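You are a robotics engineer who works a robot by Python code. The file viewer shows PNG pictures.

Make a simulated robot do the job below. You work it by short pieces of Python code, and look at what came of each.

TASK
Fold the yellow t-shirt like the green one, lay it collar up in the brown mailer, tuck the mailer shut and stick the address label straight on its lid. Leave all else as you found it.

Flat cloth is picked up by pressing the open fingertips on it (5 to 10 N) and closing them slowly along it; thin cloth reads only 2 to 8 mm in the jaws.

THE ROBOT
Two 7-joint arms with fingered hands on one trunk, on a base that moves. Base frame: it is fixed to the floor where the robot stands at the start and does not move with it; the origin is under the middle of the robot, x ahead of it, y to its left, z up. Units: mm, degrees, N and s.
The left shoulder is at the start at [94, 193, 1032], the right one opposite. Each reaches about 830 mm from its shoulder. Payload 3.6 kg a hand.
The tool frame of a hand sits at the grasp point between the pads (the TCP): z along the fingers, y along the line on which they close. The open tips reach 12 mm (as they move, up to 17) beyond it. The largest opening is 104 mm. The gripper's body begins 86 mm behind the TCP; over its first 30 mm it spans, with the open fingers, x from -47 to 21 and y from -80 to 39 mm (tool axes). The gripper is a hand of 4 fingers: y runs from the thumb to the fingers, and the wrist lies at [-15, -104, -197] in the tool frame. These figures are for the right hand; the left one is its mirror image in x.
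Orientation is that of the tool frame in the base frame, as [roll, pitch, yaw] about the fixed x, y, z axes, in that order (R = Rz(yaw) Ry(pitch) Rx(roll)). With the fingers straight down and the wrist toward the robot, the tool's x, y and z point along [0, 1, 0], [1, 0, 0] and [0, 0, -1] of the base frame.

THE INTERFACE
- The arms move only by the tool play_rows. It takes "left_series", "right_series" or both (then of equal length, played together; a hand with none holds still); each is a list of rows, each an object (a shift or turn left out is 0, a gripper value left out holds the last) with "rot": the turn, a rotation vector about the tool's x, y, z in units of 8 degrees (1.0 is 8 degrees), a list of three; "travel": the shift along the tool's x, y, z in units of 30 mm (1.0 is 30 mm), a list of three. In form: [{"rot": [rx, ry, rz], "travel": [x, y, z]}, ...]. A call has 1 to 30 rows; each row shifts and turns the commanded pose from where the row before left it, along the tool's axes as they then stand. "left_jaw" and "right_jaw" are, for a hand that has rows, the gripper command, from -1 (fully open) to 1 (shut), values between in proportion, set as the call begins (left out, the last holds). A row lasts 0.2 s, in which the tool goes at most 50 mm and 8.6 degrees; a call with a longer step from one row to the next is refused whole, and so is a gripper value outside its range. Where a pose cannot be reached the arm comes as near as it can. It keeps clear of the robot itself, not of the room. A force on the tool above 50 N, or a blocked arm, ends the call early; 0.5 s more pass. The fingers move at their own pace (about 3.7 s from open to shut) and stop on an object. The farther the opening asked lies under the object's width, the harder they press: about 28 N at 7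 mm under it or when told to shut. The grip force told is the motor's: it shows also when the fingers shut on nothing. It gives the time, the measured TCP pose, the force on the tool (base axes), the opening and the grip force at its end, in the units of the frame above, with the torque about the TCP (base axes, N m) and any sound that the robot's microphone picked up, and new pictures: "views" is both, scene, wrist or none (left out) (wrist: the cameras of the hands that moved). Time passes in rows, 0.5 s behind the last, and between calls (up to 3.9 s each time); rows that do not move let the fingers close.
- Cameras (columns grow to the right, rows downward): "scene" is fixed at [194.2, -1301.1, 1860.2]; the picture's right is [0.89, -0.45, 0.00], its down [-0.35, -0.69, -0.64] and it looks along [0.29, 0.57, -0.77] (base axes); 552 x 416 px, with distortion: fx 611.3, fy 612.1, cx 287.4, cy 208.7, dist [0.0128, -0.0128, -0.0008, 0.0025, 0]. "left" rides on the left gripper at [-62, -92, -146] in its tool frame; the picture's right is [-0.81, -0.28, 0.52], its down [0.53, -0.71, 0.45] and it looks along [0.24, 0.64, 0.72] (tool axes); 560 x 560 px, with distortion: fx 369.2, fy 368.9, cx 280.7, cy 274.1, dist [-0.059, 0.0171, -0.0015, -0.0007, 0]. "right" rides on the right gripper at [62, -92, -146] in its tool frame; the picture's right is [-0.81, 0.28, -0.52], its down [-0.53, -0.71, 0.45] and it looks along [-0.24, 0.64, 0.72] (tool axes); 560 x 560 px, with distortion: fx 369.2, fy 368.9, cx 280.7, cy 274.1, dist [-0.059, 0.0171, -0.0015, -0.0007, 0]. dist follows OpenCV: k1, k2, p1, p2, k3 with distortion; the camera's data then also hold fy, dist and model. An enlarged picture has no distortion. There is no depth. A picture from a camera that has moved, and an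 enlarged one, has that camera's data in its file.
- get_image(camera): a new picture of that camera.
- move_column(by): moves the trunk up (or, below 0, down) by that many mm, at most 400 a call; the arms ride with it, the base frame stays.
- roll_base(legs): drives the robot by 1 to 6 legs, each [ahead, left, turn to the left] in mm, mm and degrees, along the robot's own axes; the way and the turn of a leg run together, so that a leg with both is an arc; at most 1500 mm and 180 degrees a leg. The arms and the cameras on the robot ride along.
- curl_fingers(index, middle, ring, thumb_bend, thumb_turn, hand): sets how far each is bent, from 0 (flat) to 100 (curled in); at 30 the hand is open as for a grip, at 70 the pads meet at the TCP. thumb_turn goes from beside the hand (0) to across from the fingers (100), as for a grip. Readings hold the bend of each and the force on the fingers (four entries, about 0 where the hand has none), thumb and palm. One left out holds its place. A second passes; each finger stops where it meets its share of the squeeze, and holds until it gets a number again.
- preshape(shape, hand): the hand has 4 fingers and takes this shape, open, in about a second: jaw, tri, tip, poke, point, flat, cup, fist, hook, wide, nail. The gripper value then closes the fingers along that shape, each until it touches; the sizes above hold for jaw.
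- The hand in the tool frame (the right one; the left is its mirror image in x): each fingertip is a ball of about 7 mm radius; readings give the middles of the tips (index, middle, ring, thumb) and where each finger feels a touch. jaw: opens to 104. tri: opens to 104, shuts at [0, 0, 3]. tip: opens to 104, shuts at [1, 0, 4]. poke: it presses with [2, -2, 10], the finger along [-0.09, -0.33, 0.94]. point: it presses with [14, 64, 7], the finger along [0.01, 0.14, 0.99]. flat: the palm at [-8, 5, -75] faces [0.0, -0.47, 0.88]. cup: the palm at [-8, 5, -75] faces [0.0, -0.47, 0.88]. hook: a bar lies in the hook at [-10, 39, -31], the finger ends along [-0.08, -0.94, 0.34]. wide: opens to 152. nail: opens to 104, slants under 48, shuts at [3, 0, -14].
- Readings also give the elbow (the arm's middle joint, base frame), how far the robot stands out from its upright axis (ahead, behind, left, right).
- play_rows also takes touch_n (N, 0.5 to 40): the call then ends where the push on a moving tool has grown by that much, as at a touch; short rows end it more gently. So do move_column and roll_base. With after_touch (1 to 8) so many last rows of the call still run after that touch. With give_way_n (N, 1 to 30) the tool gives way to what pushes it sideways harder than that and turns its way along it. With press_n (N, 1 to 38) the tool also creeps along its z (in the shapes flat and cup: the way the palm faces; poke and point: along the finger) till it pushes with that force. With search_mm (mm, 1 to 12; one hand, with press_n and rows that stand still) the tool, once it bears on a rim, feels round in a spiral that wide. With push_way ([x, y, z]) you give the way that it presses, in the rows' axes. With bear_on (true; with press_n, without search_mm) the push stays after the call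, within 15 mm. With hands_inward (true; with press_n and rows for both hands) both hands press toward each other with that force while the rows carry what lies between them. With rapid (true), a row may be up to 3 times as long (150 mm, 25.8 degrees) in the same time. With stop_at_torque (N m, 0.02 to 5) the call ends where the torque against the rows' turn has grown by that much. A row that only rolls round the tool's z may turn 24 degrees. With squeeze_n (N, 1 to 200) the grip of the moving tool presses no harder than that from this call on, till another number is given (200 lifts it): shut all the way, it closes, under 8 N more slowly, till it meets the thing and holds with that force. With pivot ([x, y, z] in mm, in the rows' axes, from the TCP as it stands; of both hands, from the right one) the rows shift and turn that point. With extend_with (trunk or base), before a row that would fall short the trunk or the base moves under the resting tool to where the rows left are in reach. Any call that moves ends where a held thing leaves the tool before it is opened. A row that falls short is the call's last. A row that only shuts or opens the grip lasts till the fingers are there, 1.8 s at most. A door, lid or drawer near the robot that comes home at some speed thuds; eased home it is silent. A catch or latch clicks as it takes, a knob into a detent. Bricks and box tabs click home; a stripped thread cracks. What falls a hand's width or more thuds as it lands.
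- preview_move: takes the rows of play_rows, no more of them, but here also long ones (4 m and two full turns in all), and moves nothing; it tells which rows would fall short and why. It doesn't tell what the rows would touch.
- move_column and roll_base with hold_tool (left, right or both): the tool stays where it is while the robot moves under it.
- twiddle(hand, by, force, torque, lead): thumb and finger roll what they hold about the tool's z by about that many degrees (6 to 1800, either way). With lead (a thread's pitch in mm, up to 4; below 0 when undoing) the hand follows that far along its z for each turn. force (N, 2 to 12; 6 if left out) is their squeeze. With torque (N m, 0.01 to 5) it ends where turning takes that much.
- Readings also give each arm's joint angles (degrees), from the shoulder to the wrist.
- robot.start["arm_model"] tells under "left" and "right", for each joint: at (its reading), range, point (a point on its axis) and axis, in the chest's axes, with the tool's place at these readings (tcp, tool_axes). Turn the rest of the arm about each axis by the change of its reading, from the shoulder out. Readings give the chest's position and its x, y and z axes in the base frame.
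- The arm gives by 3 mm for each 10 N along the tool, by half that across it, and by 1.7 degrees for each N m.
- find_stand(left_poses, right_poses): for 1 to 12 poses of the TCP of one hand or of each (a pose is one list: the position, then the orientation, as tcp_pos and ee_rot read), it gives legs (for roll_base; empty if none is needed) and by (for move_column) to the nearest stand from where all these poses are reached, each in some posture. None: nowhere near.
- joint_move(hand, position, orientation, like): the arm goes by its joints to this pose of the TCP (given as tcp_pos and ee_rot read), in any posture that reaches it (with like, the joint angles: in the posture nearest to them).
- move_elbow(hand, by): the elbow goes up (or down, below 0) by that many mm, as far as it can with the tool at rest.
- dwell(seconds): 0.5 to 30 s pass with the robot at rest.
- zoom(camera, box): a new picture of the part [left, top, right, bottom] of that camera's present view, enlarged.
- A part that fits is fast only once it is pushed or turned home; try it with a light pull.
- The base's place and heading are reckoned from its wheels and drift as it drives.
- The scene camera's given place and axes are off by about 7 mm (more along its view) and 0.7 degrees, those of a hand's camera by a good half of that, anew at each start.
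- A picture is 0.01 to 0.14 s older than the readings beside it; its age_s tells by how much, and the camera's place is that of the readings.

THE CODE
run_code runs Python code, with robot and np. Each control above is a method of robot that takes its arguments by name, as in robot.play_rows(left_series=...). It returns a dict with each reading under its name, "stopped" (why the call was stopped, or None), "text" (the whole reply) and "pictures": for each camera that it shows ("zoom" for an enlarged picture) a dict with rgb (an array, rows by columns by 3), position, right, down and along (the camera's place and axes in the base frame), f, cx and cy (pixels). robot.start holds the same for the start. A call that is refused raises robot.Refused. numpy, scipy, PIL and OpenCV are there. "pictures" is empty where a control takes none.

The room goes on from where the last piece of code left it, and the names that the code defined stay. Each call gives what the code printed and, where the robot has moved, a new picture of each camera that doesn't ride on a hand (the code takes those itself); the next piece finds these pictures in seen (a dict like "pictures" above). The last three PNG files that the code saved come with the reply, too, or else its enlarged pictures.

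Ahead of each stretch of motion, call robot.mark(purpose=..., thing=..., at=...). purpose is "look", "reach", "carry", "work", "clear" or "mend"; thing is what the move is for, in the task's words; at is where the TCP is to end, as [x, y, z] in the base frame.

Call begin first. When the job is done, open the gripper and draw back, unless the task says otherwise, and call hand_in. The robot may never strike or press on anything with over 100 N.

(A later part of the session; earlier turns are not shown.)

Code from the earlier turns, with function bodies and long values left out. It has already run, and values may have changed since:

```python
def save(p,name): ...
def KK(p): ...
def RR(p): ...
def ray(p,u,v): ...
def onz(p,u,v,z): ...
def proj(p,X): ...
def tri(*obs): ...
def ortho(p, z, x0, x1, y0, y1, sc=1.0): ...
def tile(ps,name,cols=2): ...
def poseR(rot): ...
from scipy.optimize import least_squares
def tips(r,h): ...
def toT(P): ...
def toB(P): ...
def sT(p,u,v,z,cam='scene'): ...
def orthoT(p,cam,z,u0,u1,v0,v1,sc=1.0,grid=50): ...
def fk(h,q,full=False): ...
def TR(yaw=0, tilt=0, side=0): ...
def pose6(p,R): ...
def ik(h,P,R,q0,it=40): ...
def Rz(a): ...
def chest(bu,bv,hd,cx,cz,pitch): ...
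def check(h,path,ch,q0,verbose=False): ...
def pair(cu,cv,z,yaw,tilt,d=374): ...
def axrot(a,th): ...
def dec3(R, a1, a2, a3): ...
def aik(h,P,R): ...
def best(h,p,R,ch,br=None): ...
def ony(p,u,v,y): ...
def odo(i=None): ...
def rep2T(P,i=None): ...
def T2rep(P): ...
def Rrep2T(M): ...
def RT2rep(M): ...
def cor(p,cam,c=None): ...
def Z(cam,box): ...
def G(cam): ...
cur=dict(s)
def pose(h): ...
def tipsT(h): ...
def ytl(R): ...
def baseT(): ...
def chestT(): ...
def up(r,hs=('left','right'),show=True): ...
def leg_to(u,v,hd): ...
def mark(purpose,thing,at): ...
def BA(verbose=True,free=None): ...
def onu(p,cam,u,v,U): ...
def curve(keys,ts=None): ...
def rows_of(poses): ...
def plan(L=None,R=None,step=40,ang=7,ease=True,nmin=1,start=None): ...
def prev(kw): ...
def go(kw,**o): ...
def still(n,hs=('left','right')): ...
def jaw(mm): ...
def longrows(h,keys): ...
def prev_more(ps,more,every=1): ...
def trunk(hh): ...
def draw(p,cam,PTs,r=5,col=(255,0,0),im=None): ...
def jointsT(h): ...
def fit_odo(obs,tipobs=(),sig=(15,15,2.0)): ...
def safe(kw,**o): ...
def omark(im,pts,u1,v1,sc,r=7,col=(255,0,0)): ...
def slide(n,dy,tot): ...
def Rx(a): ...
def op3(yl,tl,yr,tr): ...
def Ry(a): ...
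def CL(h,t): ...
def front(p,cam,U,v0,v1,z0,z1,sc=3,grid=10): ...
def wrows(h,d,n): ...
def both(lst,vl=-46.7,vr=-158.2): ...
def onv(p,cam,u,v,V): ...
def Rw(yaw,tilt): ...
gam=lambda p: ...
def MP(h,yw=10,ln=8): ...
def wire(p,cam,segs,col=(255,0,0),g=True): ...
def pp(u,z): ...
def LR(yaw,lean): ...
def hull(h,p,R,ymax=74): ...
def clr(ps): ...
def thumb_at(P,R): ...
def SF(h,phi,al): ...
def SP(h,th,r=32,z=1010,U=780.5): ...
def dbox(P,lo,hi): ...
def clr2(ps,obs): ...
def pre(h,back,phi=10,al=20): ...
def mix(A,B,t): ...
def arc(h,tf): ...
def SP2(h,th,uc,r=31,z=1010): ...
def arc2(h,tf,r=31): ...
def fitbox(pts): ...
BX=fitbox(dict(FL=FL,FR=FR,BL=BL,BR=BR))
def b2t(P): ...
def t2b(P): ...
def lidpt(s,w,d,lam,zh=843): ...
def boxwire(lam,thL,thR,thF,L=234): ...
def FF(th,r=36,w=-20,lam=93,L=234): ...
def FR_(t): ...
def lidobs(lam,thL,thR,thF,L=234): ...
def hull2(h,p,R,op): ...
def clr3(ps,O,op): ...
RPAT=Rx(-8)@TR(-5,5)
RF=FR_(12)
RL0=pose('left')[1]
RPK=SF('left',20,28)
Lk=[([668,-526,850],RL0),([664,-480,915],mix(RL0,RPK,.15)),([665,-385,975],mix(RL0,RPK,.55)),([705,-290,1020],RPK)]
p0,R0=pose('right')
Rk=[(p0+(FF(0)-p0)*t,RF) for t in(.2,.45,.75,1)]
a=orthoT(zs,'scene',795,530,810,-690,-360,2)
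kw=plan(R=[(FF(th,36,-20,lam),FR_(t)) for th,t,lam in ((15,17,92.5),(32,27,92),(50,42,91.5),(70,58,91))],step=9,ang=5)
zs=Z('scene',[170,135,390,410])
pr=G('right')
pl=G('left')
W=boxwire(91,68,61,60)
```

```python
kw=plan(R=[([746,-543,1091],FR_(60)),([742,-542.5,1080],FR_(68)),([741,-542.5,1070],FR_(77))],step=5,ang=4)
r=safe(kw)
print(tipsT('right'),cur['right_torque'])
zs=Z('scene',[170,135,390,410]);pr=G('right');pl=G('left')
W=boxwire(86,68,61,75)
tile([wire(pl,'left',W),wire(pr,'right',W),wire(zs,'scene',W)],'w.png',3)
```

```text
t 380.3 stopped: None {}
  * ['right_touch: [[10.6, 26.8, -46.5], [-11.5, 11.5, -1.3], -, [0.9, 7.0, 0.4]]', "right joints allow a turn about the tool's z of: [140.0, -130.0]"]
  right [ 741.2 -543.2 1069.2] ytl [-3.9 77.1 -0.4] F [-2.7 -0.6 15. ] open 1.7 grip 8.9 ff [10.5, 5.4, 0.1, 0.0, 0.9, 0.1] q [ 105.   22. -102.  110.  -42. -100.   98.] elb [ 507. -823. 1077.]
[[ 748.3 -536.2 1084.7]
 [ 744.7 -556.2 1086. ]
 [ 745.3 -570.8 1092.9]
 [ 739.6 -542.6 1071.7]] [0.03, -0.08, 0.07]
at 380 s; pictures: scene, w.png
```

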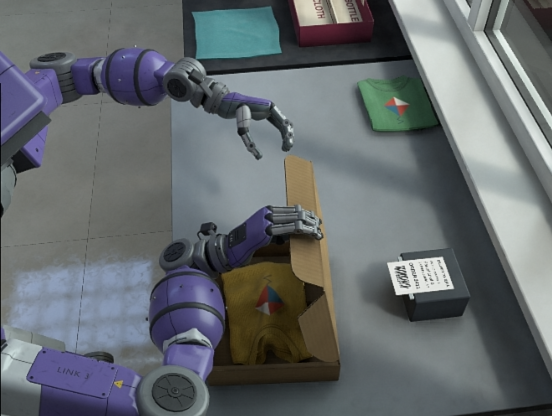

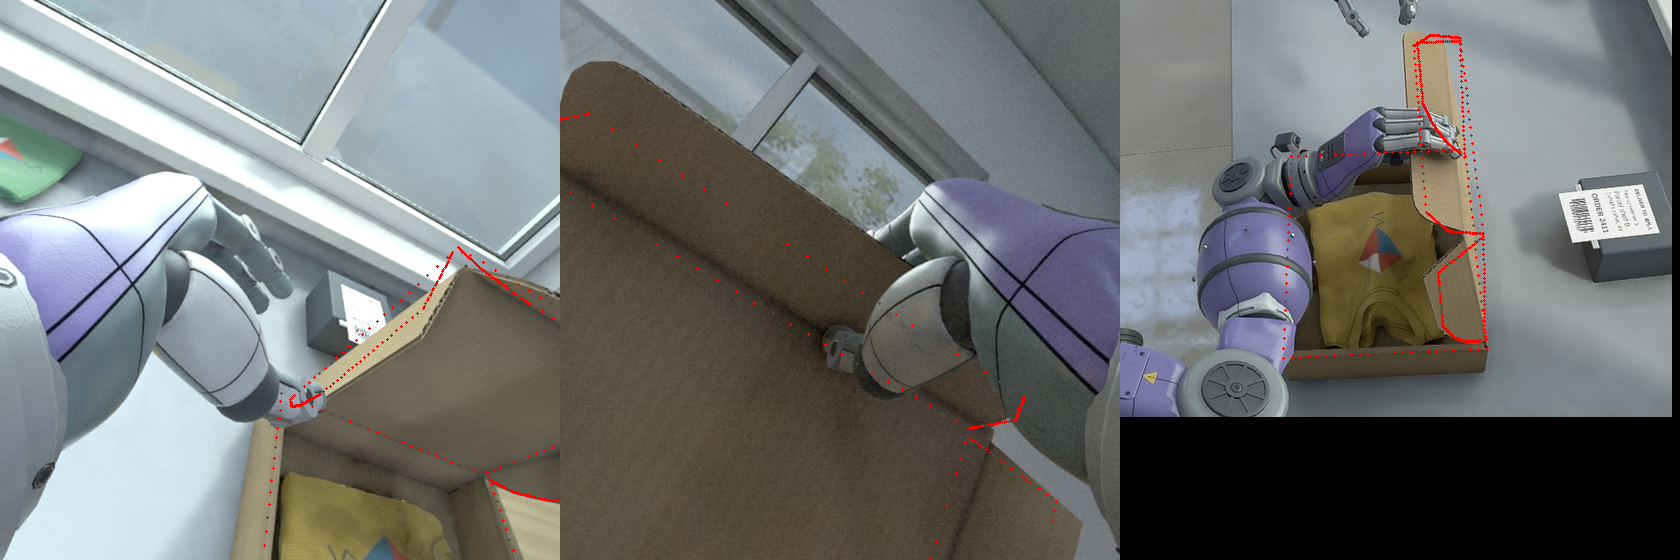

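```python
def fitlid(pts,lines,x0):
    # x=[lam,thF]; pts: (pic,cam,u,v,fun(x)); lines: (pic,cam,u,v,funA,funB)
    def f(x):
        r=[]
        for p,cam,u,v,F in pts:
            q=cor(p,cam);P=toB(F(x));r+=list((proj(q,P)[0]-[u,v])*np.linalg.norm(P-q['position'])/q['f'])
        for p,cam,u,v,A,B in lines:
            q=cor(p,cam);P=toB(np.linspace(A(x),B(x),400));uv=proj(q,P);d=np.linalg.norm(uv-[u,v],axis=1);i=min(max(d.argmin(),1),398)
            t=uv[i+1]-uv[i-1];t/=np.linalg.norm(t);e=uv[i]-[u,v];r.append((e[0]*t[1]-e[1]*t[0])*np.linalg.norm(P[i]-q['position'])/q['f'])
        return np.array(r)
    o=least_squares(f,x0,diff_step=1e-3);print(o.x.round(1),o.fun.round(1));return o.x
cr=lambda w:(lambda x:lidpt(234,w,0,x[0]))
ed=lambda w:(lambda x:lidpt(234+57*np.cos(np.radians(x[1])),w,57*np.sin(np.radians(x[1])),x[0]))
x=fitlid([(pr,'right',432,430,cr(-137)),(zs,'scene',342,237,cr(-137)),(pl,'left',465,268,cr(137))],[(pr,'right',75,68,ed(130),ed(-130)),(pr,'right',310,232,ed(130),ed(-130)),(zs,'scene',287,90,ed(130),ed(-130)),(zs,'scene',294,190,ed(130),ed(-130))],[82,50])
W=boxwire(x[0],68,61,x[1])
tile([wire(pl,'left',W),wire(pr,'right',W),wire(zs,'scene',W)],'w.png',3)
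print(lidpt(234,-20,0,x[0]),ed(-20)(x))
```

```text
[80.8 44.8] [ 1.1  2.6 -0.  -1.4 -0.3 -0.2 -0.6 -0.6  0.6  0.1]
[ 749.2 -544.1 1074. ] [ 703.3 -540.5 1107.5]
at 380 s; pictures: w.png
```

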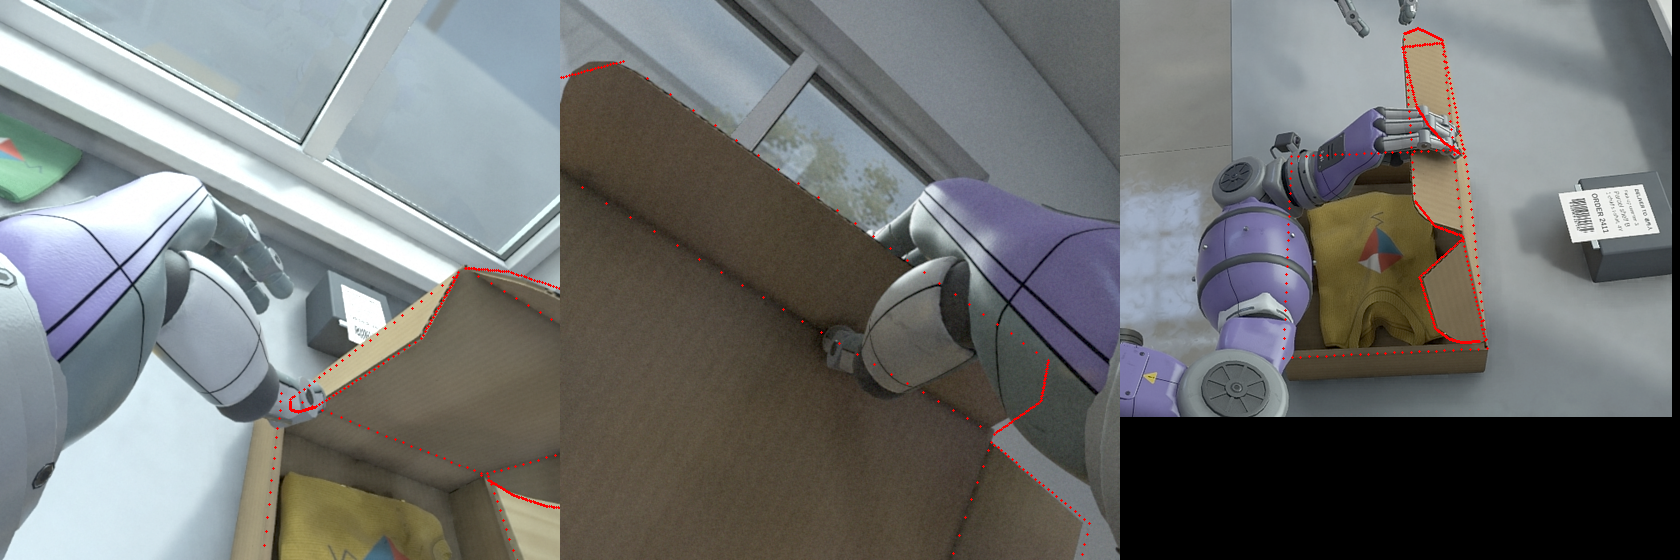

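```python
mark('mend','mailer front flap',[750,-543,1114])
kw=plan(R=[([741,-543,1085],FR_(63)),([744,-543,1101],FR_(47)),([748,-543,1115],FR_(35))],step=7,ang=5)
r=safe(kw,right_jaw=jaw(34))
print(tipsT('right'))
zs=Z('scene',[170,135,390,410]);pr=G('right');pl=G('left')
W=boxwire(87,68,61,22)
tile([wire(pl,'left',W),wire(pr,'right',W),wire(zs,'scene',W)],'w.png',3)
```

```text
t 382.5 stopped: None {}
  * ["right joints allow a turn about the tool's z of: [100.0, -230.0]"]
  right [ 751.5 -543.9 1106.4] ytl [-4.6 34.5 -0.2] F [ 0.6  0.4 -0.7] open 34.8 grip 0.0 ff [0.1, 0.0, 0.0, 0.0, 0.0, 0.0] q [114.  21. -75. 110.  18. -98.  77.] elb [ 518. -820. 1139.]
[[ 774.2 -539.5 1116. ]
 [ 772.8 -556.5 1116.5]
 [ 770.2 -572.4 1120. ]
 [ 732.9 -542.9 1090. ]]
at 383 s; pictures: scene, w.png
```

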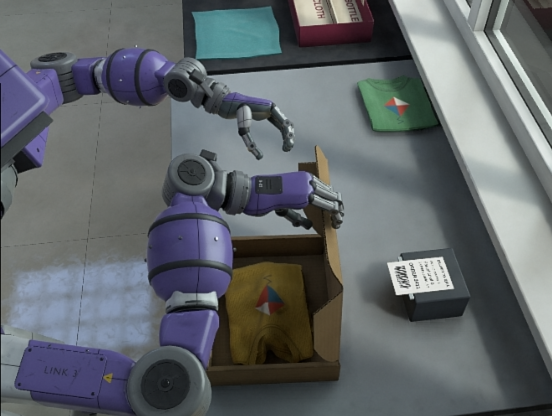

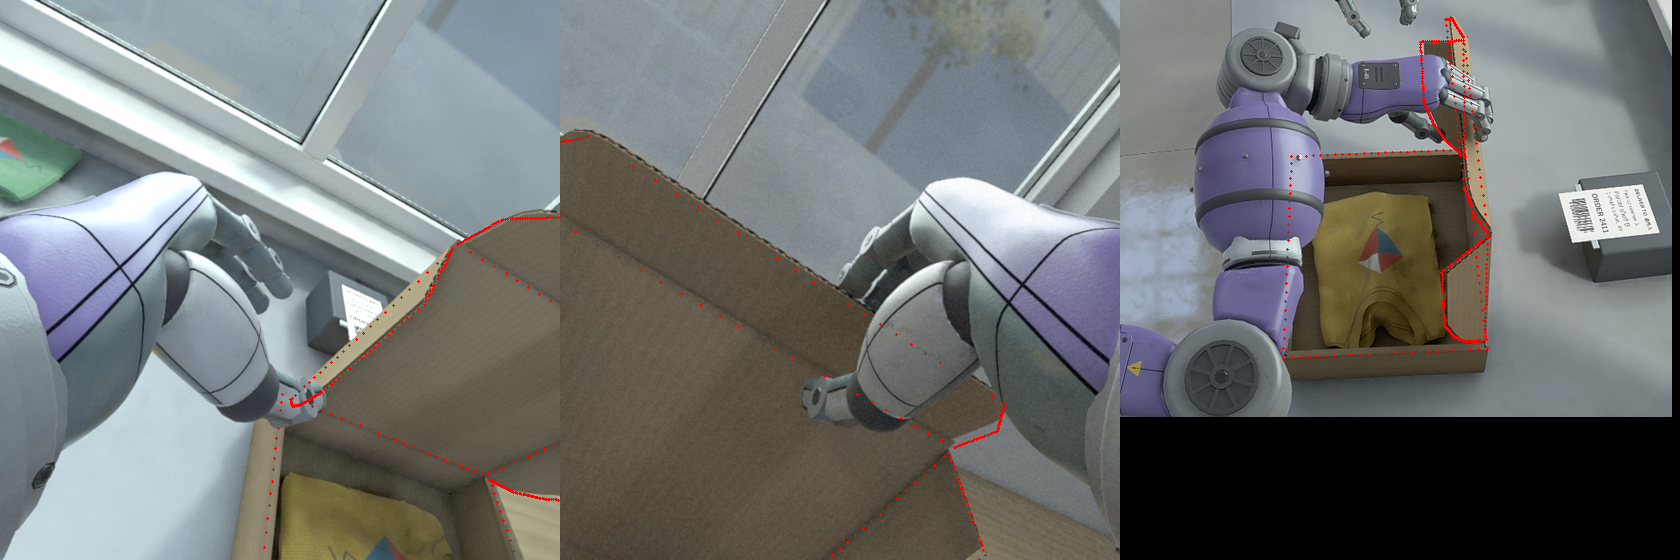

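```python
kw=plan(R=[(FF(22,45,-20,87),FR_(29))],step=7,ang=5)
r=safe(kw,right_jaw=1,squeeze_n=15)
r=up(robot.play_rows(**still(6,('right',))),['right'])
print(tipsT('right'))
mark('work','mailer front flap',FF(100,44,-20,88))
kw=plan(R=[(FF(th,44,-20,lam),FR_(t)) for th,t,lam in ((40,42,88),(60,57,89),(80,72,90),(95,83,90))],step=9,ang=5)
r=safe(kw)
print(tipsT('right'),cur['right_torque'])
zs=Z('scene',[170,135,390,410]);pr=G('right');pl=G('left')
W=boxwire(88,68,61,85)
tile([wire(pl,'left',W),wire(pr,'right',W),wire(zs,'scene',W)],'w.png',3)
```

```text
t 383.4 stopped: None {}
  * ["right joints allow a turn about the tool's z of: [110.0, -180.0]"]
  right [ 755.4 -544.4 1117.6] ytl [-4.7 29.  -0.1] F [ 0.6 -0.1 -0.1] open 16.2 grip 0.1 ff [0.1, 0.1, 0.0, 0.1, 0.0, 0.0] q [116.  20. -71. 106.  25. -98.  74.] elb [ 520. -814. 1149.]
t 385.1 stopped: None {}
  * ['left_mean force: [1.16, 2.0, -2.16]', 'right_mean force: [0.68, -0.55, -0.01]', 'right_touch: [[7.3, -1.8, 3.8], [-10.7, -2.3, 3.3], [-27.7, -1.4, -0.3], [0.2, -5.1, 3.1]]', "right joints allow a turn about the tool's z of: [110.0, -180.0]"]
  right [ 755.8 -544.5 1117.4] ytl [-4.7 29.1 -0.1] F [ 0.8 -0.6  0. ] open 0.0 grip 15.2 ff [9.1, 2.6, 2.3, 0.0, 13.7, 0.0] q [116.  20. -71. 106.  24. -98.  74.] elb [ 520. -815. 1149.]
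[[ 760.9 -537.6 1115.7]
 [ 759.3 -555.4 1116.2]
 [ 757.  -572.6 1118.7]
 [ 748.5 -543.1 1110.7]]
t 387.8 stopped: None {}
  * ['right_touch: [[2.0, -0.2, 4.7], [-11.1, 0.0, 5.1], [-27.7, -0.3, 1.3], [-1.1, -4.0, 2.1]]', "right joints allow a turn about the tool's z of: [140.0, -130.0]"]
  right [ 740.7 -542.1 1077.4] ytl [-5.9 83.3  1.7] F [0.1 0.7 7. ] open 0.0 grip 15.3 ff [12.8, 4.9, 3.5, 0.0, 12.4, 0.0] q [ 104.   21. -103.  107.  -49. -100.   99.] elb [ 506. -820. 1071.]
[[ 745.  -539.7 1081.4]
 [ 744.6 -554.5 1081.6]
 [ 739.6 -570.  1080.9]
 [ 742.9 -542.2 1069.2]] [-0.27, -0.29, 0.02]
at 388 s; pictures: scene, w.png
```

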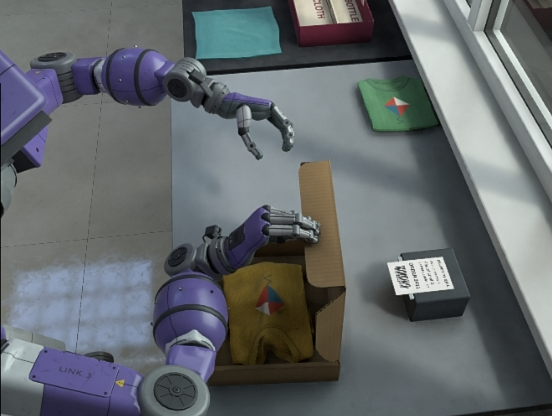

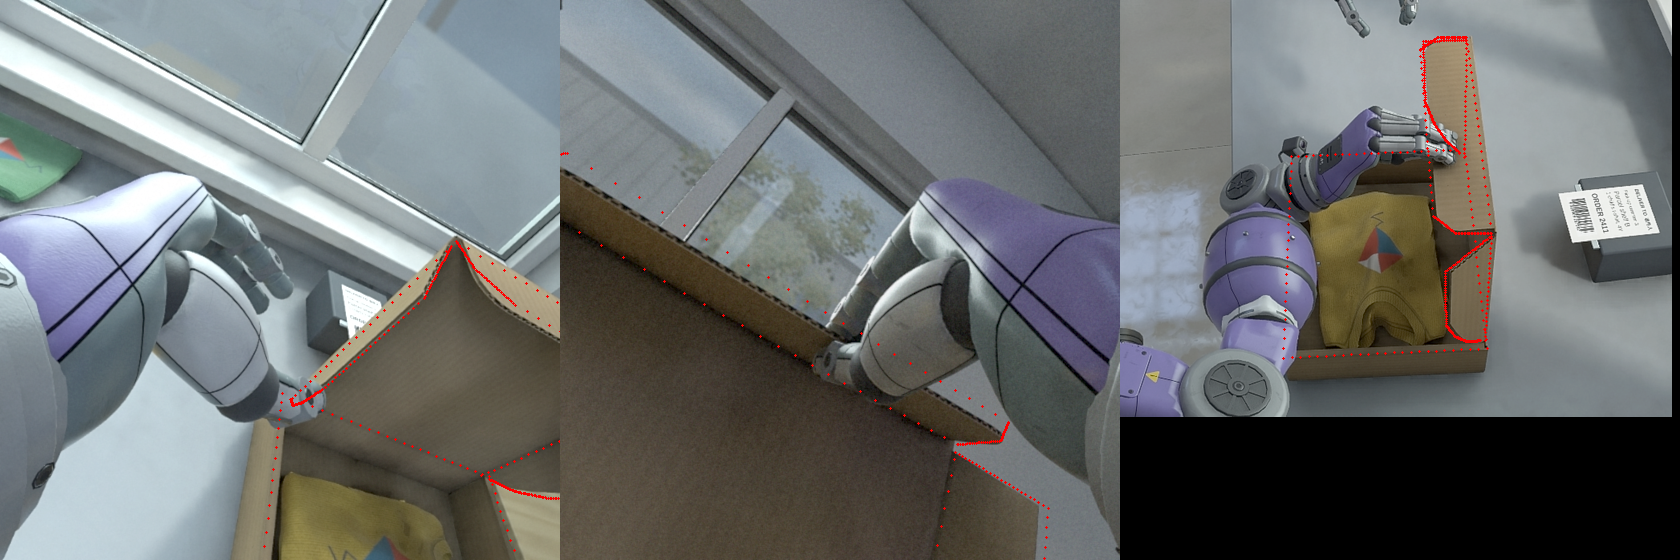

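```python
kw=plan(R=[(FF(th,44,-20,lam),FR_(t)) for th,t,lam in ((108,88,89.5),(122,94,89))],step=6,ang=4)
r=safe(kw)
zs=Z('scene',[170,135,390,410]);pl=G('left')
W=boxwire(88,68,61,118);A=[wire(pl,'left',W),wire(zs,'scene',W)]
kw=plan(R=[(FF(th,44,-20,lam),FR_(t)) for th,t,lam in ((100,86,89),(80,76,88),(66,66,87))],step=10,ang=7)
r=safe(kw)
r=up(robot.play_rows(**still(4,('right',)),right_jaw=jaw(36)),['right'])
zs=Z('scene',[170,135,390,410]);pr=G('right');pl=G('left')
W=boxwire(87,68,61,65)
tile(A+[wire(pl,'left',W),wire(zs,'scene',W)],'w.png',2)
```

```text
t 389.5 stopped: None {}
  * ['right_touch: [[6.2, 3.3, 6.8], [-15.7, 5.8, 11.5], [-28.6, 2.7, 4.4], [1.1, -6.8, -7.1]]', "right joints allow a turn about the tool's z of: [120.0, -160.0]"]
  right [ 745.3 -543.9 1057. ] ytl [ 173.5   84.8 -177.8] F [-0.5 -0.6 15.3] open 0.3 grip 15.0 ff [16.5, 9.8, 4.7, 0.0, 16.2, 0.1] q [  96.   19. -102.   95.  -66.  -98.  105.] elb [ 493. -811. 1029.]
t 391.0 stopped: None {}
  * ['right_touch: [[6.3, 2.3, 5.7], [-10.4, 2.7, 5.8], [-28.1, -0.3, 2.2], [0.1, -2.5, 0.8]]', "right joints allow a turn about the tool's z of: [100.0, -120.0]"]
  right [ 735.5 -543.3 1085.8] ytl [-3.9 64.9 -0.7] F [ 0.6 -0.8  2.9] open 0.0 grip 14.9 ff [11.0, 4.5, 1.9, 0.1, 13.1, 0.0] q [100.  23. -86. 117. -30. -97.  84.] elb [ 500. -829. 1060.]
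t 393.9 stopped: None {}
  * ['left_mean force: [1.04, 1.91, -2.09]', 'right_mean force: [0.8, -0.88, -0.53]', "right joints allow a turn about the tool's z of: [90.0, -120.0]"]
  right [ 734.8 -543.1 1087. ] ytl [-3.8 65.1 -0.7] F [ 1.  -0.5 -1.4] open 36.0 grip 0.0 ff [0.0, 0.1, 0.0, 0.0, 0.1, 0.0] q [100.  23. -86. 117. -30. -97.  83.] elb [ 500. -829. 1060.]
at 394 s; pictures: scene, w.png
```

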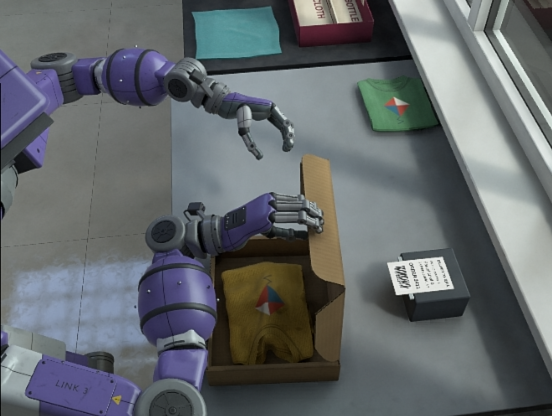

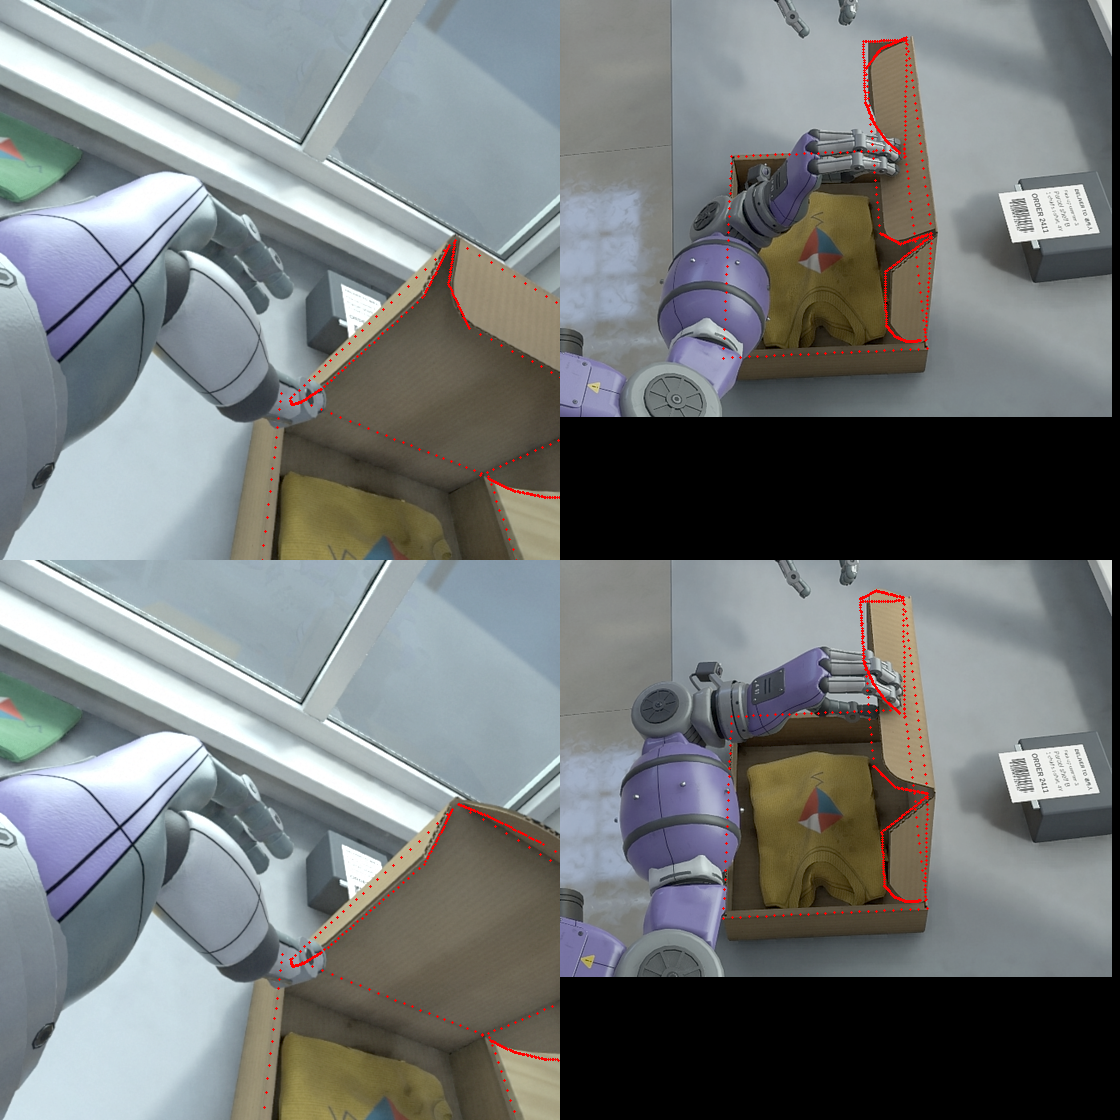

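```python
z=Z('scene',[205,245,335,380]);zl=Z('left',[260,440,460,560])
a=orthoT(z,'scene',795,530,810,-690,-360,2)
tile([gam(z),gam({'rgb':a}),gam(zl)],'w.png',3)
```

```text
at 394 s; pictures: w.png
```

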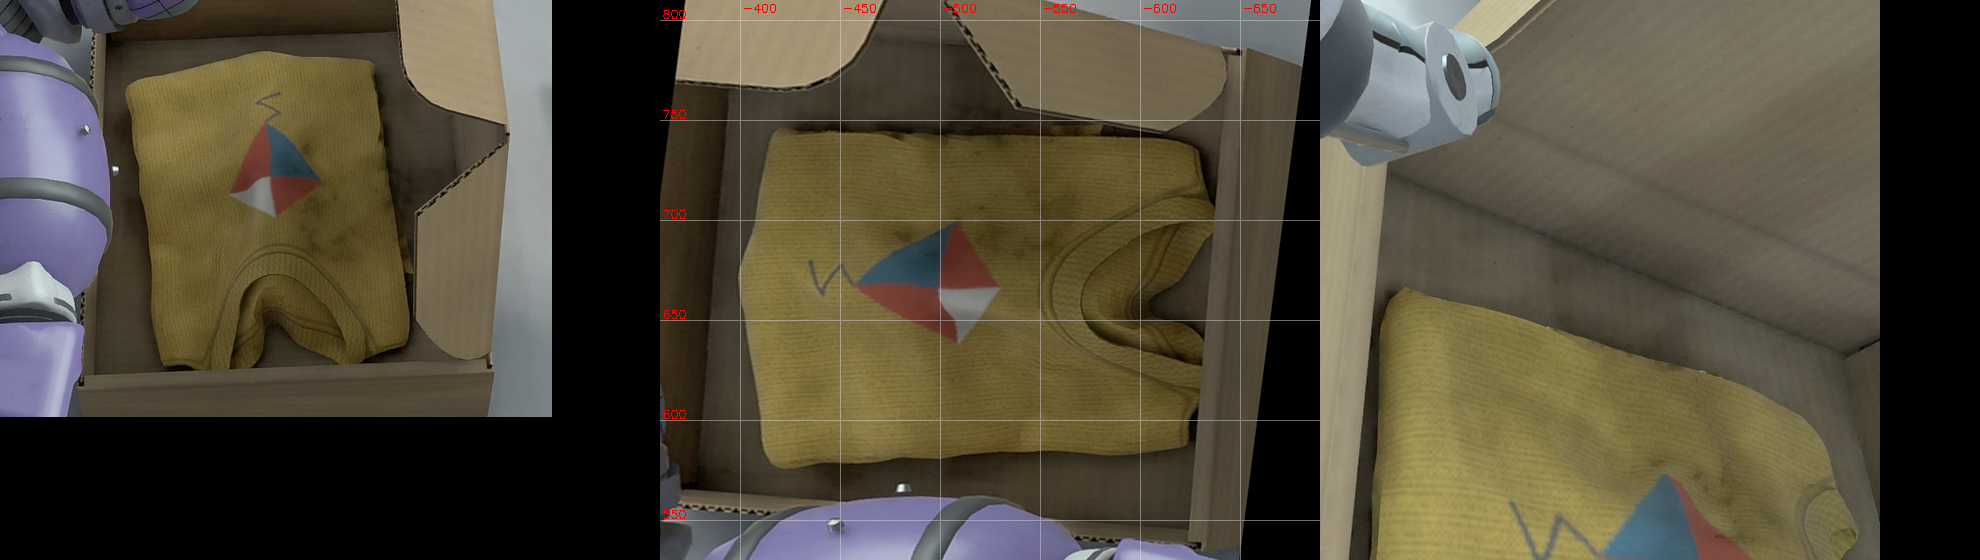

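```python
mark('mend','yellow t-shirt',[663,-562,802])
RR0=pose('right')[1];RS=Rx(5)@TR(-4,1)
Rk=[([690,-545,1098],RR0),([660,-552,1040],mix(RR0,RS,.45)),([660,-560,930],mix(RR0,RS,.9)),([663,-562,835],RS)]
kw=plan(R=Rk,step=34,ang=8);print(len(kw['right_series']),clr3(plan.last,lidobs(88.5,68,61,60),{'right':70}))
k1={k:v[:3] for k,v in kw.items()};k2={k:v[3:] for k,v in kw.items()}
prev(kw)
r=safe(kw,right_jaw=jaw(76))
print(tipsT('right'))
pr=G('right');z=Z('scene',[205,245,335,380])
b=orthoT(pr,'right',800,530,810,-690,-360,2);omark(b,tipsT('right'),810,-360,2)
tile([gam(pr),gam({'rgb':b})],'w.png',2)
```

```text
16 {'right': [20, 17, 22, 29, 28, 25, 30, 33, 39, 44, 54, 63, 62, 61, 60, 58, 55]}
preview 16 rows: every row is in reach
right fingertips at the last pose, as now bent (base frame): [[481.0, -753.0, 829.0], [475.0, -769.0, 828.0], [469.0, -785.0, 829.0], [432.0, -739.0, 830.0]]
t 397.5 stopped: None {}
  * ["right joints allow a turn about the tool's z of: [110.0, -220.0]"]
  right [ 661.8 -560.8  832. ] ytl [-4.5 -0.   5.4] F [ 0.3  0.1 -0.5] open 75.7 grip 0.1 ff [0.0, 0.0, 0.0, 0.0, 0.0, 0.0] q [ 72.  23. -59. 110.  17. -92.  68.] elb [ 430. -835.  949.]
[[ 706.9 -558.3  828.9]
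 [ 706.4 -575.1  827.4]
 [ 703.9 -592.3  829.6]
 [ 616.4 -556.8  829.3]]
at 398 s; pictures: scene, w.png
```

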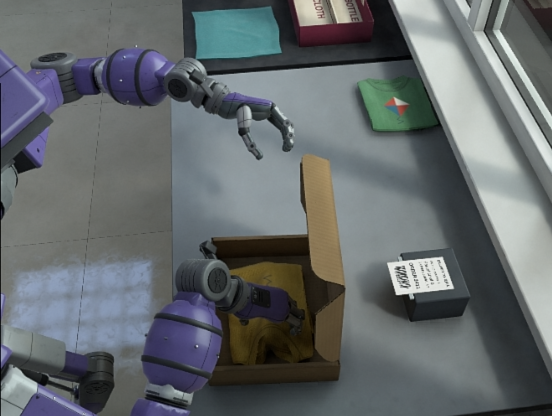

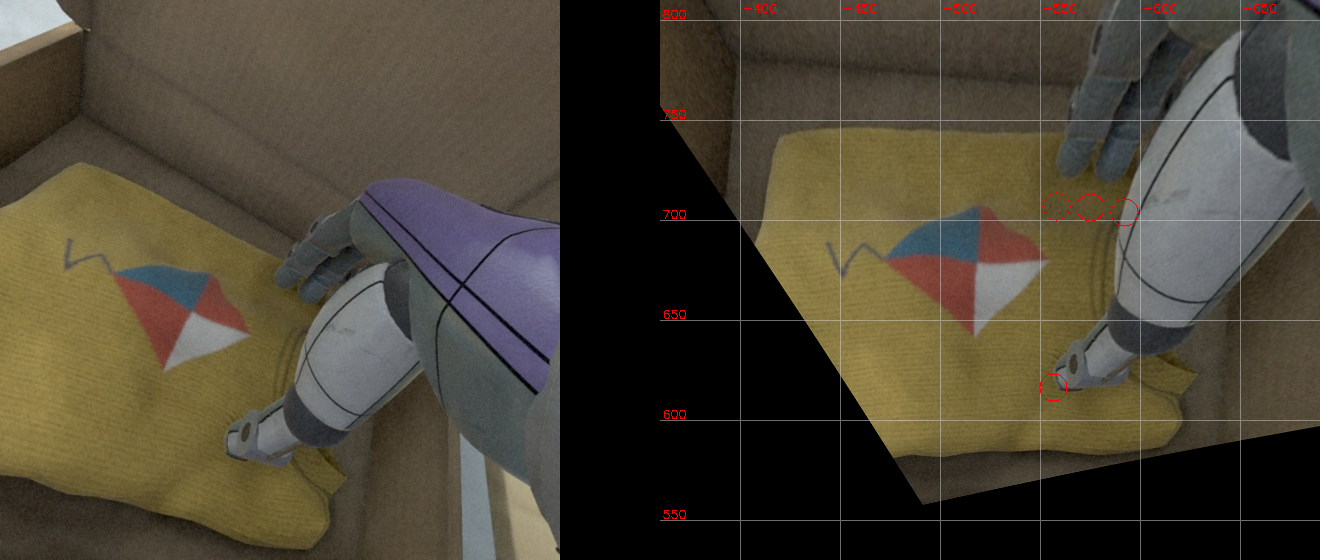

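```python
kw=plan(R=[([662,-569,801],RS)],step=12,ang=8)
r=safe(kw,touch_n=4)
r=up(robot.play_rows(**still(3,('right',)),press_n=3),['right'])
r=up(robot.play_rows(**still(9,('right',)),right_jaw=-1,press_n=2.6),['right'])
print(tipsT('right'))
pr=G('right');z=Z('scene',[205,245,335,380])
b=orthoT(pr,'right',795,530,810,-690,-360,2);omark(b,tipsT('right'),810,-360,2)
tile([gam(pr),gam({'rgb':b}),gam(z)],'w.png',3)
```

```text
t 399.2 stopped: None {}
  * ["right joints allow a turn about the tool's z of: [110.0, -220.0]"]
  right [ 662.1 -569.   803.3] ytl [-4.   0.7  4.8] F [0.2 1.  2.2] open 75.4 grip 0.2 ff [0.0, 0.1, 0.0, 0.1, 0.1, 0.0] q [ 69.  25. -60. 108.  14. -87.  68.] elb [ 417. -842.  940.]
t 400.4 stopped: None {}
  * ['left_mean force: [1.0, 2.09, -2.18]', 'right_mean force: [0.52, 0.86, 2.52]', "right joints allow a turn about the tool's z of: [110.0, -220.0]"]
  right [ 661.9 -569.   802.6] ytl [-3.9  0.8  4.8] F [0.2 0.7 2.6] open 75.7 grip 0.1 ff [0.1, 0.0, 0.0, 0.0, 0.1, 0.0] q [ 69.  25. -60. 108.  14. -87.  68.] elb [ 417. -842.  940.]
t 403.3 stopped: None {}
  * ['left_mean force: [0.99, 2.07, -2.19]', 'right_mean force: [0.92, -0.37, 1.97]', "right joints allow a turn about the tool's z of: [110.0, -220.0]"]
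  right [ 662.3 -569.4  801.1] ytl [-3.9  0.9  4.8] F [1.3 0.1 2.2] open 98.6 grip 0.2 ff [0.1, 0.0, 0.0, 0.1, 0.0, 0.1] q [ 69.  25. -60. 108.  14. -86.  68.] elb [ 416. -842.  939.]
[[ 721.1 -567.1  799.7]
 [ 719.8 -584.3  796.9]
 [ 720.2 -602.   799.2]
 [ 603.7 -565.6  798.2]]
at 403 s; pictures: scene, w.png
```

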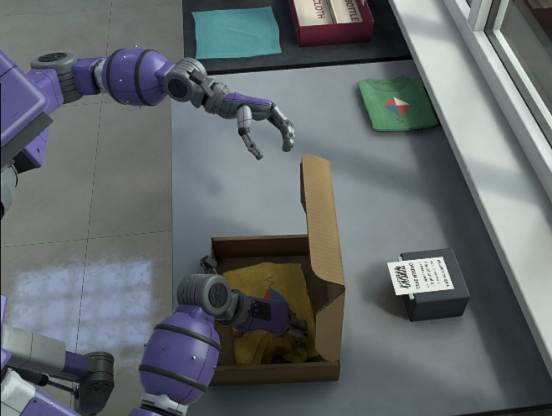

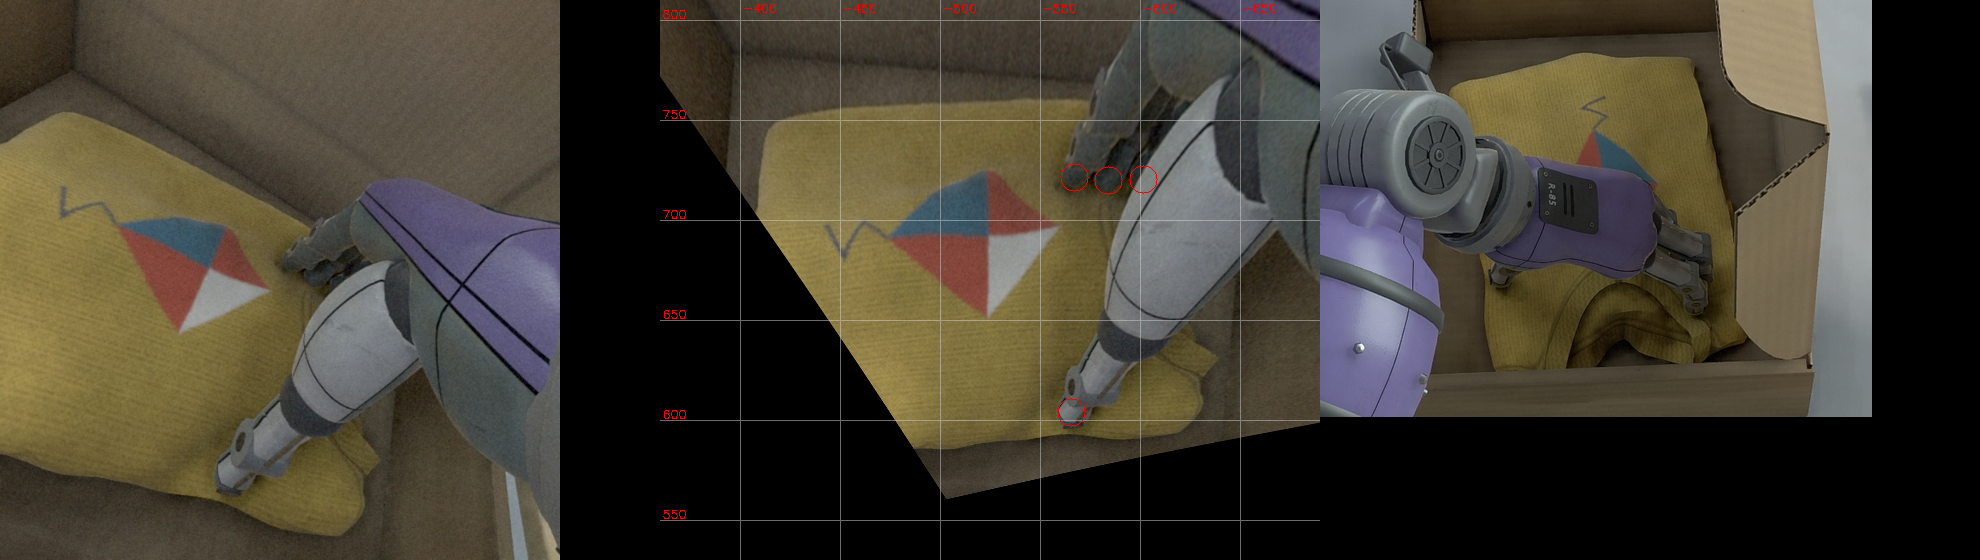

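```python
def PK(h,phi=20,al=28): return Rz(BX[2])@SF(h,phi,al)
def sidept(h,th,lam,s=185,r=36,off=8.5):
    sg=1 if h=='left' else -1;t=np.radians(th)
    return lidpt(s,sg*(137+r*np.cos(t)+off*np.sin(t)),r*np.sin(t)-off*np.cos(t),lam)
def preP(h,back=45): return sidept(h,64,88.5)-PK(h)[:,2]*back
print(preP('left'),preP('right'))
RR0=pose('right')[1];RP=PK('right')
Rk=[([660,-570,850],RR0),([648,-610,915],mix(RR0,RP,.15)),([650,-705,985],mix(RR0,RP,.6)),(preP('right',60),RP)]
pL,RL0=pose('left');Lk=[(pL+(preP('left',60)-pL)*t,mix(RL0,PK('left'),t)) for t in(.2,.45,.75,1)]
kw=plan(L=Lk,R=Rk,step=32,ang=8);print(len(kw['right_series']),clr3(plan.last,lidobs(88.5,68,61,60),{'right':100,'left':50}))
prev_more(plan.last,{h:[(sidept(h,th,lam),PK(h)) for th,lam in((64,88),(100,88),(100,70),(100,50),(100,35),(100,19))] for h in('left','right')})
```

```text
[ 756.6 -326.2 1048.3] [ 725.6 -720.5 1048.3]
12 {'left': [73, 71, 68, 65, 63, 61, 57, 53, 49, 45, 42, 40, 39], 'right': [43, 44, 45, 47, 40, 20, 8, 9, 22, 34, 49, 61, 49]}
preview 18 rows: every row is in reach
left fingertips at the last pose, as now bent (base frame): [[499.0, -564.0, 871.0], [499.0, -556.0, 857.0], [500.0, -545.0, 843.0], [434.0, -557.0, 867.0]]
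right fingertips at the last pose, as now bent (base frame): [[406.0, -848.0, 871.0], [402.0, -853.0, 855.0], [395.0, -863.0, 842.0], [318.0, -771.0, 866.0]]
at 403 s; pictures: scene
```

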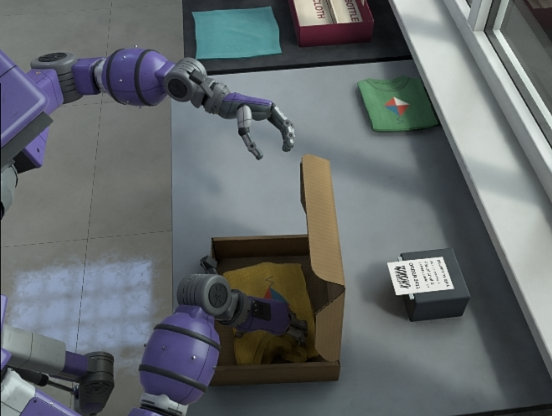

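```python
Rk=[([660,-570,850],RR0),([640,-610,915],mix(RR0,RP,.15)),([636,-708,985],mix(RR0,RP,.6)),(preP('right',60),RP)]
kw=plan(L=Lk,R=Rk,step=32,ang=8);print(clr3(plan.last,lidobs(88.5,68,61,60),{'right':100,'left':50}))
mark('reach','mailer side flaps',sidept('right',64,88.5))
r=safe(kw)
for h in('left','right'): r=up(robot.preshape(shape='poke',hand=h),[h])
print(cur['left_fingertips'],cur['right_fingertips'])
zs=Z('scene',[170,135,390,410]);pr=G('right');pl=G('left');z=Z('scene',[205,245,335,380])
W=boxwire(88.5,68,61,60)
tile([wire(pl,'left',W),wire(pr,'right',W),wire(zs,'scene',W),gam(z)],'w.png',2)
```

```text
{'left': [73, 71, 68, 65, 63, 62, 58, 54, 51, 47, 44, 42, 40, 39], 'right': [43, 45, 45, 45, 47, 31, 20, 17, 27, 38, 42, 50, 62, 49]}
t 406.4 stopped: None {}
  * ["left joints allow a turn about the tool's z of: [110.0, -130.0]", "right joints allow a turn about the tool's z of: [120.0, -30.0]"]
  left [ 752.7 -313.8 1054.8] ytl [ 15.4  -0.1 -61.8] F [ 0.2  2.2 -2. ] open 48.7 grip 0.0 ff [0.0, 0.0, 0.0, 0.1, 0.1, 0.0] q [ 67.  58. -22. 100.  83. -47.  56.] elb [ 344.  -92. 1033.]
  right [ 720.4 -732.3 1054. ] ytl [-24.3  -0.3  62.1] F [ 0.7 -1.  -1. ] open 103.8 grip 0.1 ff [0.0, 0.0, 0.1, 0.0, 0.0, 0.0] q [ 54.  48.  -8. 119.  55. -58.  80.] elb [ 334. -965.  976.]
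t 408.0 stopped: None {}
  left [ 752.5 -313.8 1054.8] ytl [ 15.4  -0.1 -61.8] F [ 0.3  2.  -2.2] open 0.0 grip 0.0 ff [0.0, 0.0, 0.1, 0.0, 0.1, 0.0] q [ 67.  58. -22. 100.  83. -47.  56.] elb [ 344.  -92. 1033.]
t 409.6 stopped: None {}
  right [ 720.5 -732.4 1053.7] ytl [-24.4  -0.2  62.1] F [ 0.6 -1.1 -0.9] open 0.0 grip 0.0 ff [0.0, 0.0, 0.0, 0.0, 0.0, 0.0] q [ 54.  48.  -8. 119.  54. -58.  80.] elb [ 334. -965.  976.]
[[-1.2, 1.3, 3.0], [8.4, -4.3, -46.7], [24.1, -7.2, -54.4], [-6.1, -3.2, -41.4]] [[1.7, 3.3, 3.5], [-9.0, -3.3, -41.7], [-25.9, -7.5, -49.3], [10.9, 1.2, -36.6]]
at 410 s; pictures: scene, w.png
```

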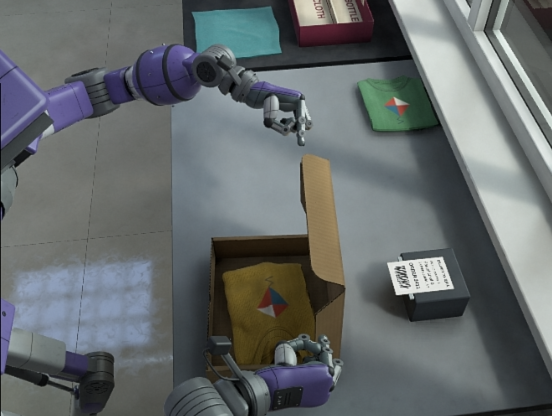

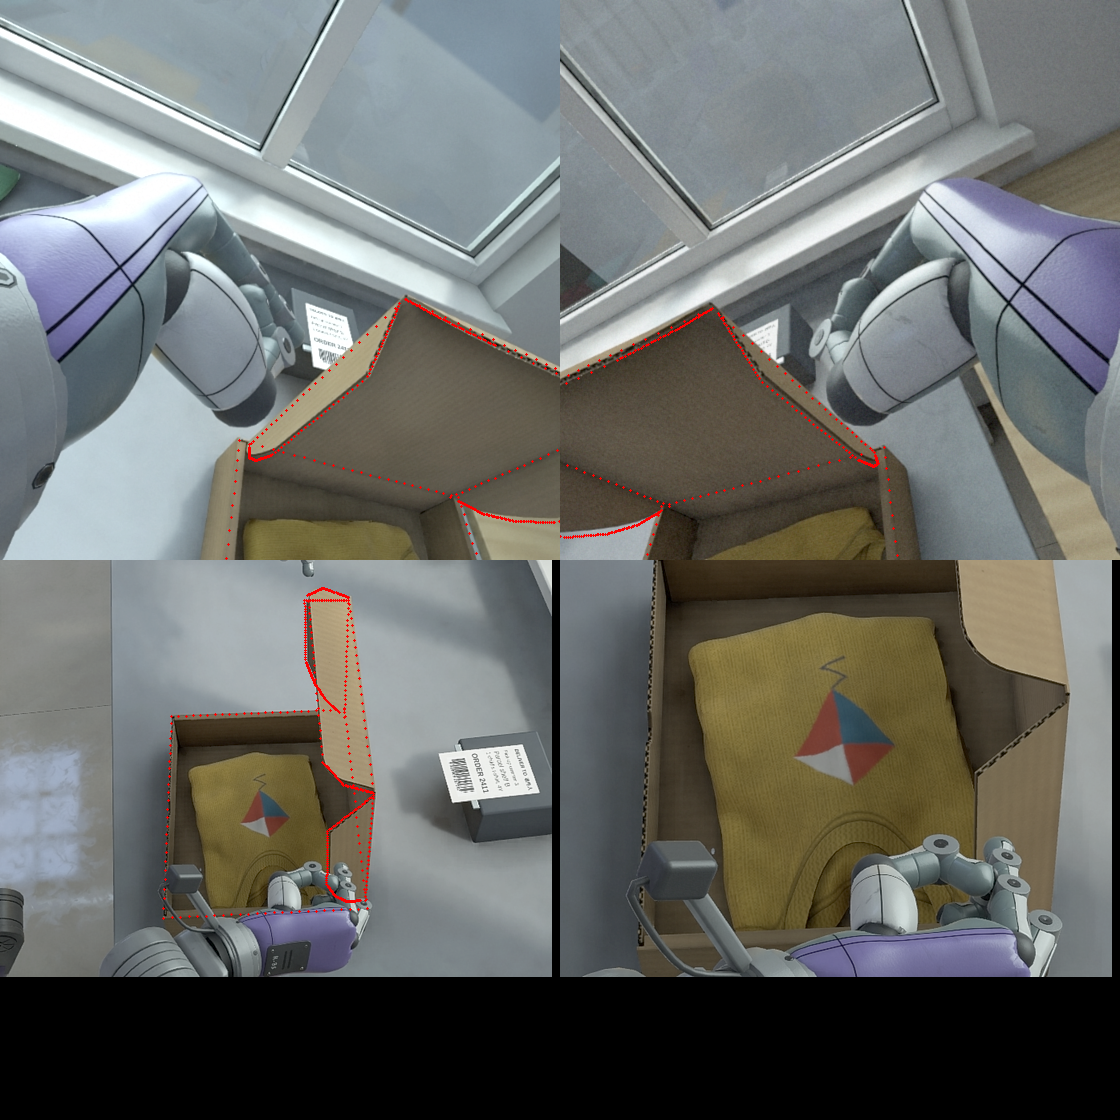

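```python
def pk(h,th,lam,**k):
    R=PK(h);return (sidept(h,th,lam,**k)-R@[-1.5 if h=='left' else 1.5,0.5,3.5],R)
mark('work','mailer lid',pk('right',102,50)[0])
seqL=[(63,88.5),(82,88.5),(100,87),(103,78),(103,66),(103,55)]
seqR=[(56,88.5),(78,88.5),(100,87),(103,78),(103,66),(103,55)]
kw=plan(L=[pk('left',*a) for a in seqL[:3]],R=[pk('right',*a) for a in seqR[:3]],step=10,ang=8)
r=safe(kw)
kw=plan(L=[pk('left',*a) for a in seqL[3:]],R=[pk('right',*a) for a in seqR[3:]],step=13,ang=8)
r=safe(kw)
print(cur['left_fingertips'][0],cur['right_fingertips'][0])
zs=Z('scene',[170,135,390,410]);pr=G('right');pl=G('left')
W=boxwire(55,100,100,60)
tile([wire(pl,'left',W),wire(pr,'right',W),wire(zs,'scene',W)],'w.png',3)
```

```text
t 412.1 stopped: None {}
  * ['left_touch: [[-4.8, 5.6, 11.4], -, -, -]', 'right_touch: [[4.7, 3.8, 11.6], -, -, -]', "left joints allow a turn about the tool's z of: [20.0, -150.0]", "right joints allow a turn about the tool's z of: [110.0, -40.0]"]
  left [ 751.1 -380.1 1026.6] ytl [ 15.6  -0.1 -61.8] F [ 1.5  5.1 -1.4] open 0.0 grip 0.0 ff [2.8, 0.0, 0.0, 0.0, 0.1, 0.0] q [ 66.  51. -26. 106.  67. -45.  69.] elb [ 358. -115. 1007.]
  right [ 729.  -666.5 1026.5] ytl [-24.5  -0.   61.9] F [-0.  -4.7  0.4] open 0.0 grip 0.0 ff [3.6, 0.1, 0.1, 0.0, 0.0, 0.0] q [ 56.  38. -16. 120.  40. -61.  85.] elb [ 359. -920.  945.]
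t 414.3 stopped: None {}
  * ["left joints allow a turn about the tool's z of: [10.0, -130.0]", "right joints allow a turn about the tool's z of: [100.0, -350.0]"]
  left [ 662.2 -377.2  973.7] ytl [ 15.5   0.3 -62.4] F [ 0.4  2.3 -2.3] open 0.0 grip 0.0 ff [0.1, 0.1, 0.1, 0.0, 0.1, 0.0] q [ 40.  63. -18. 123.  58. -32.  79.] elb [ 270.  -76. 1014.]
  right [ 638.9 -655.5  972.6] ytl [-24.4  -0.   61.7] F [ 0.8 -1.  -1. ] open 0.0 grip 0.0 ff [0.0, 0.0, 0.0, 0.1, 0.1, 0.0] q [ 34.  40. -11. 137.  30. -56.  90.] elb [ 266. -933.  918.]
[-2.7, -0.1, 3.4] [2.1, -0.1, 2.9]
at 414 s; pictures: scene, w.png
```

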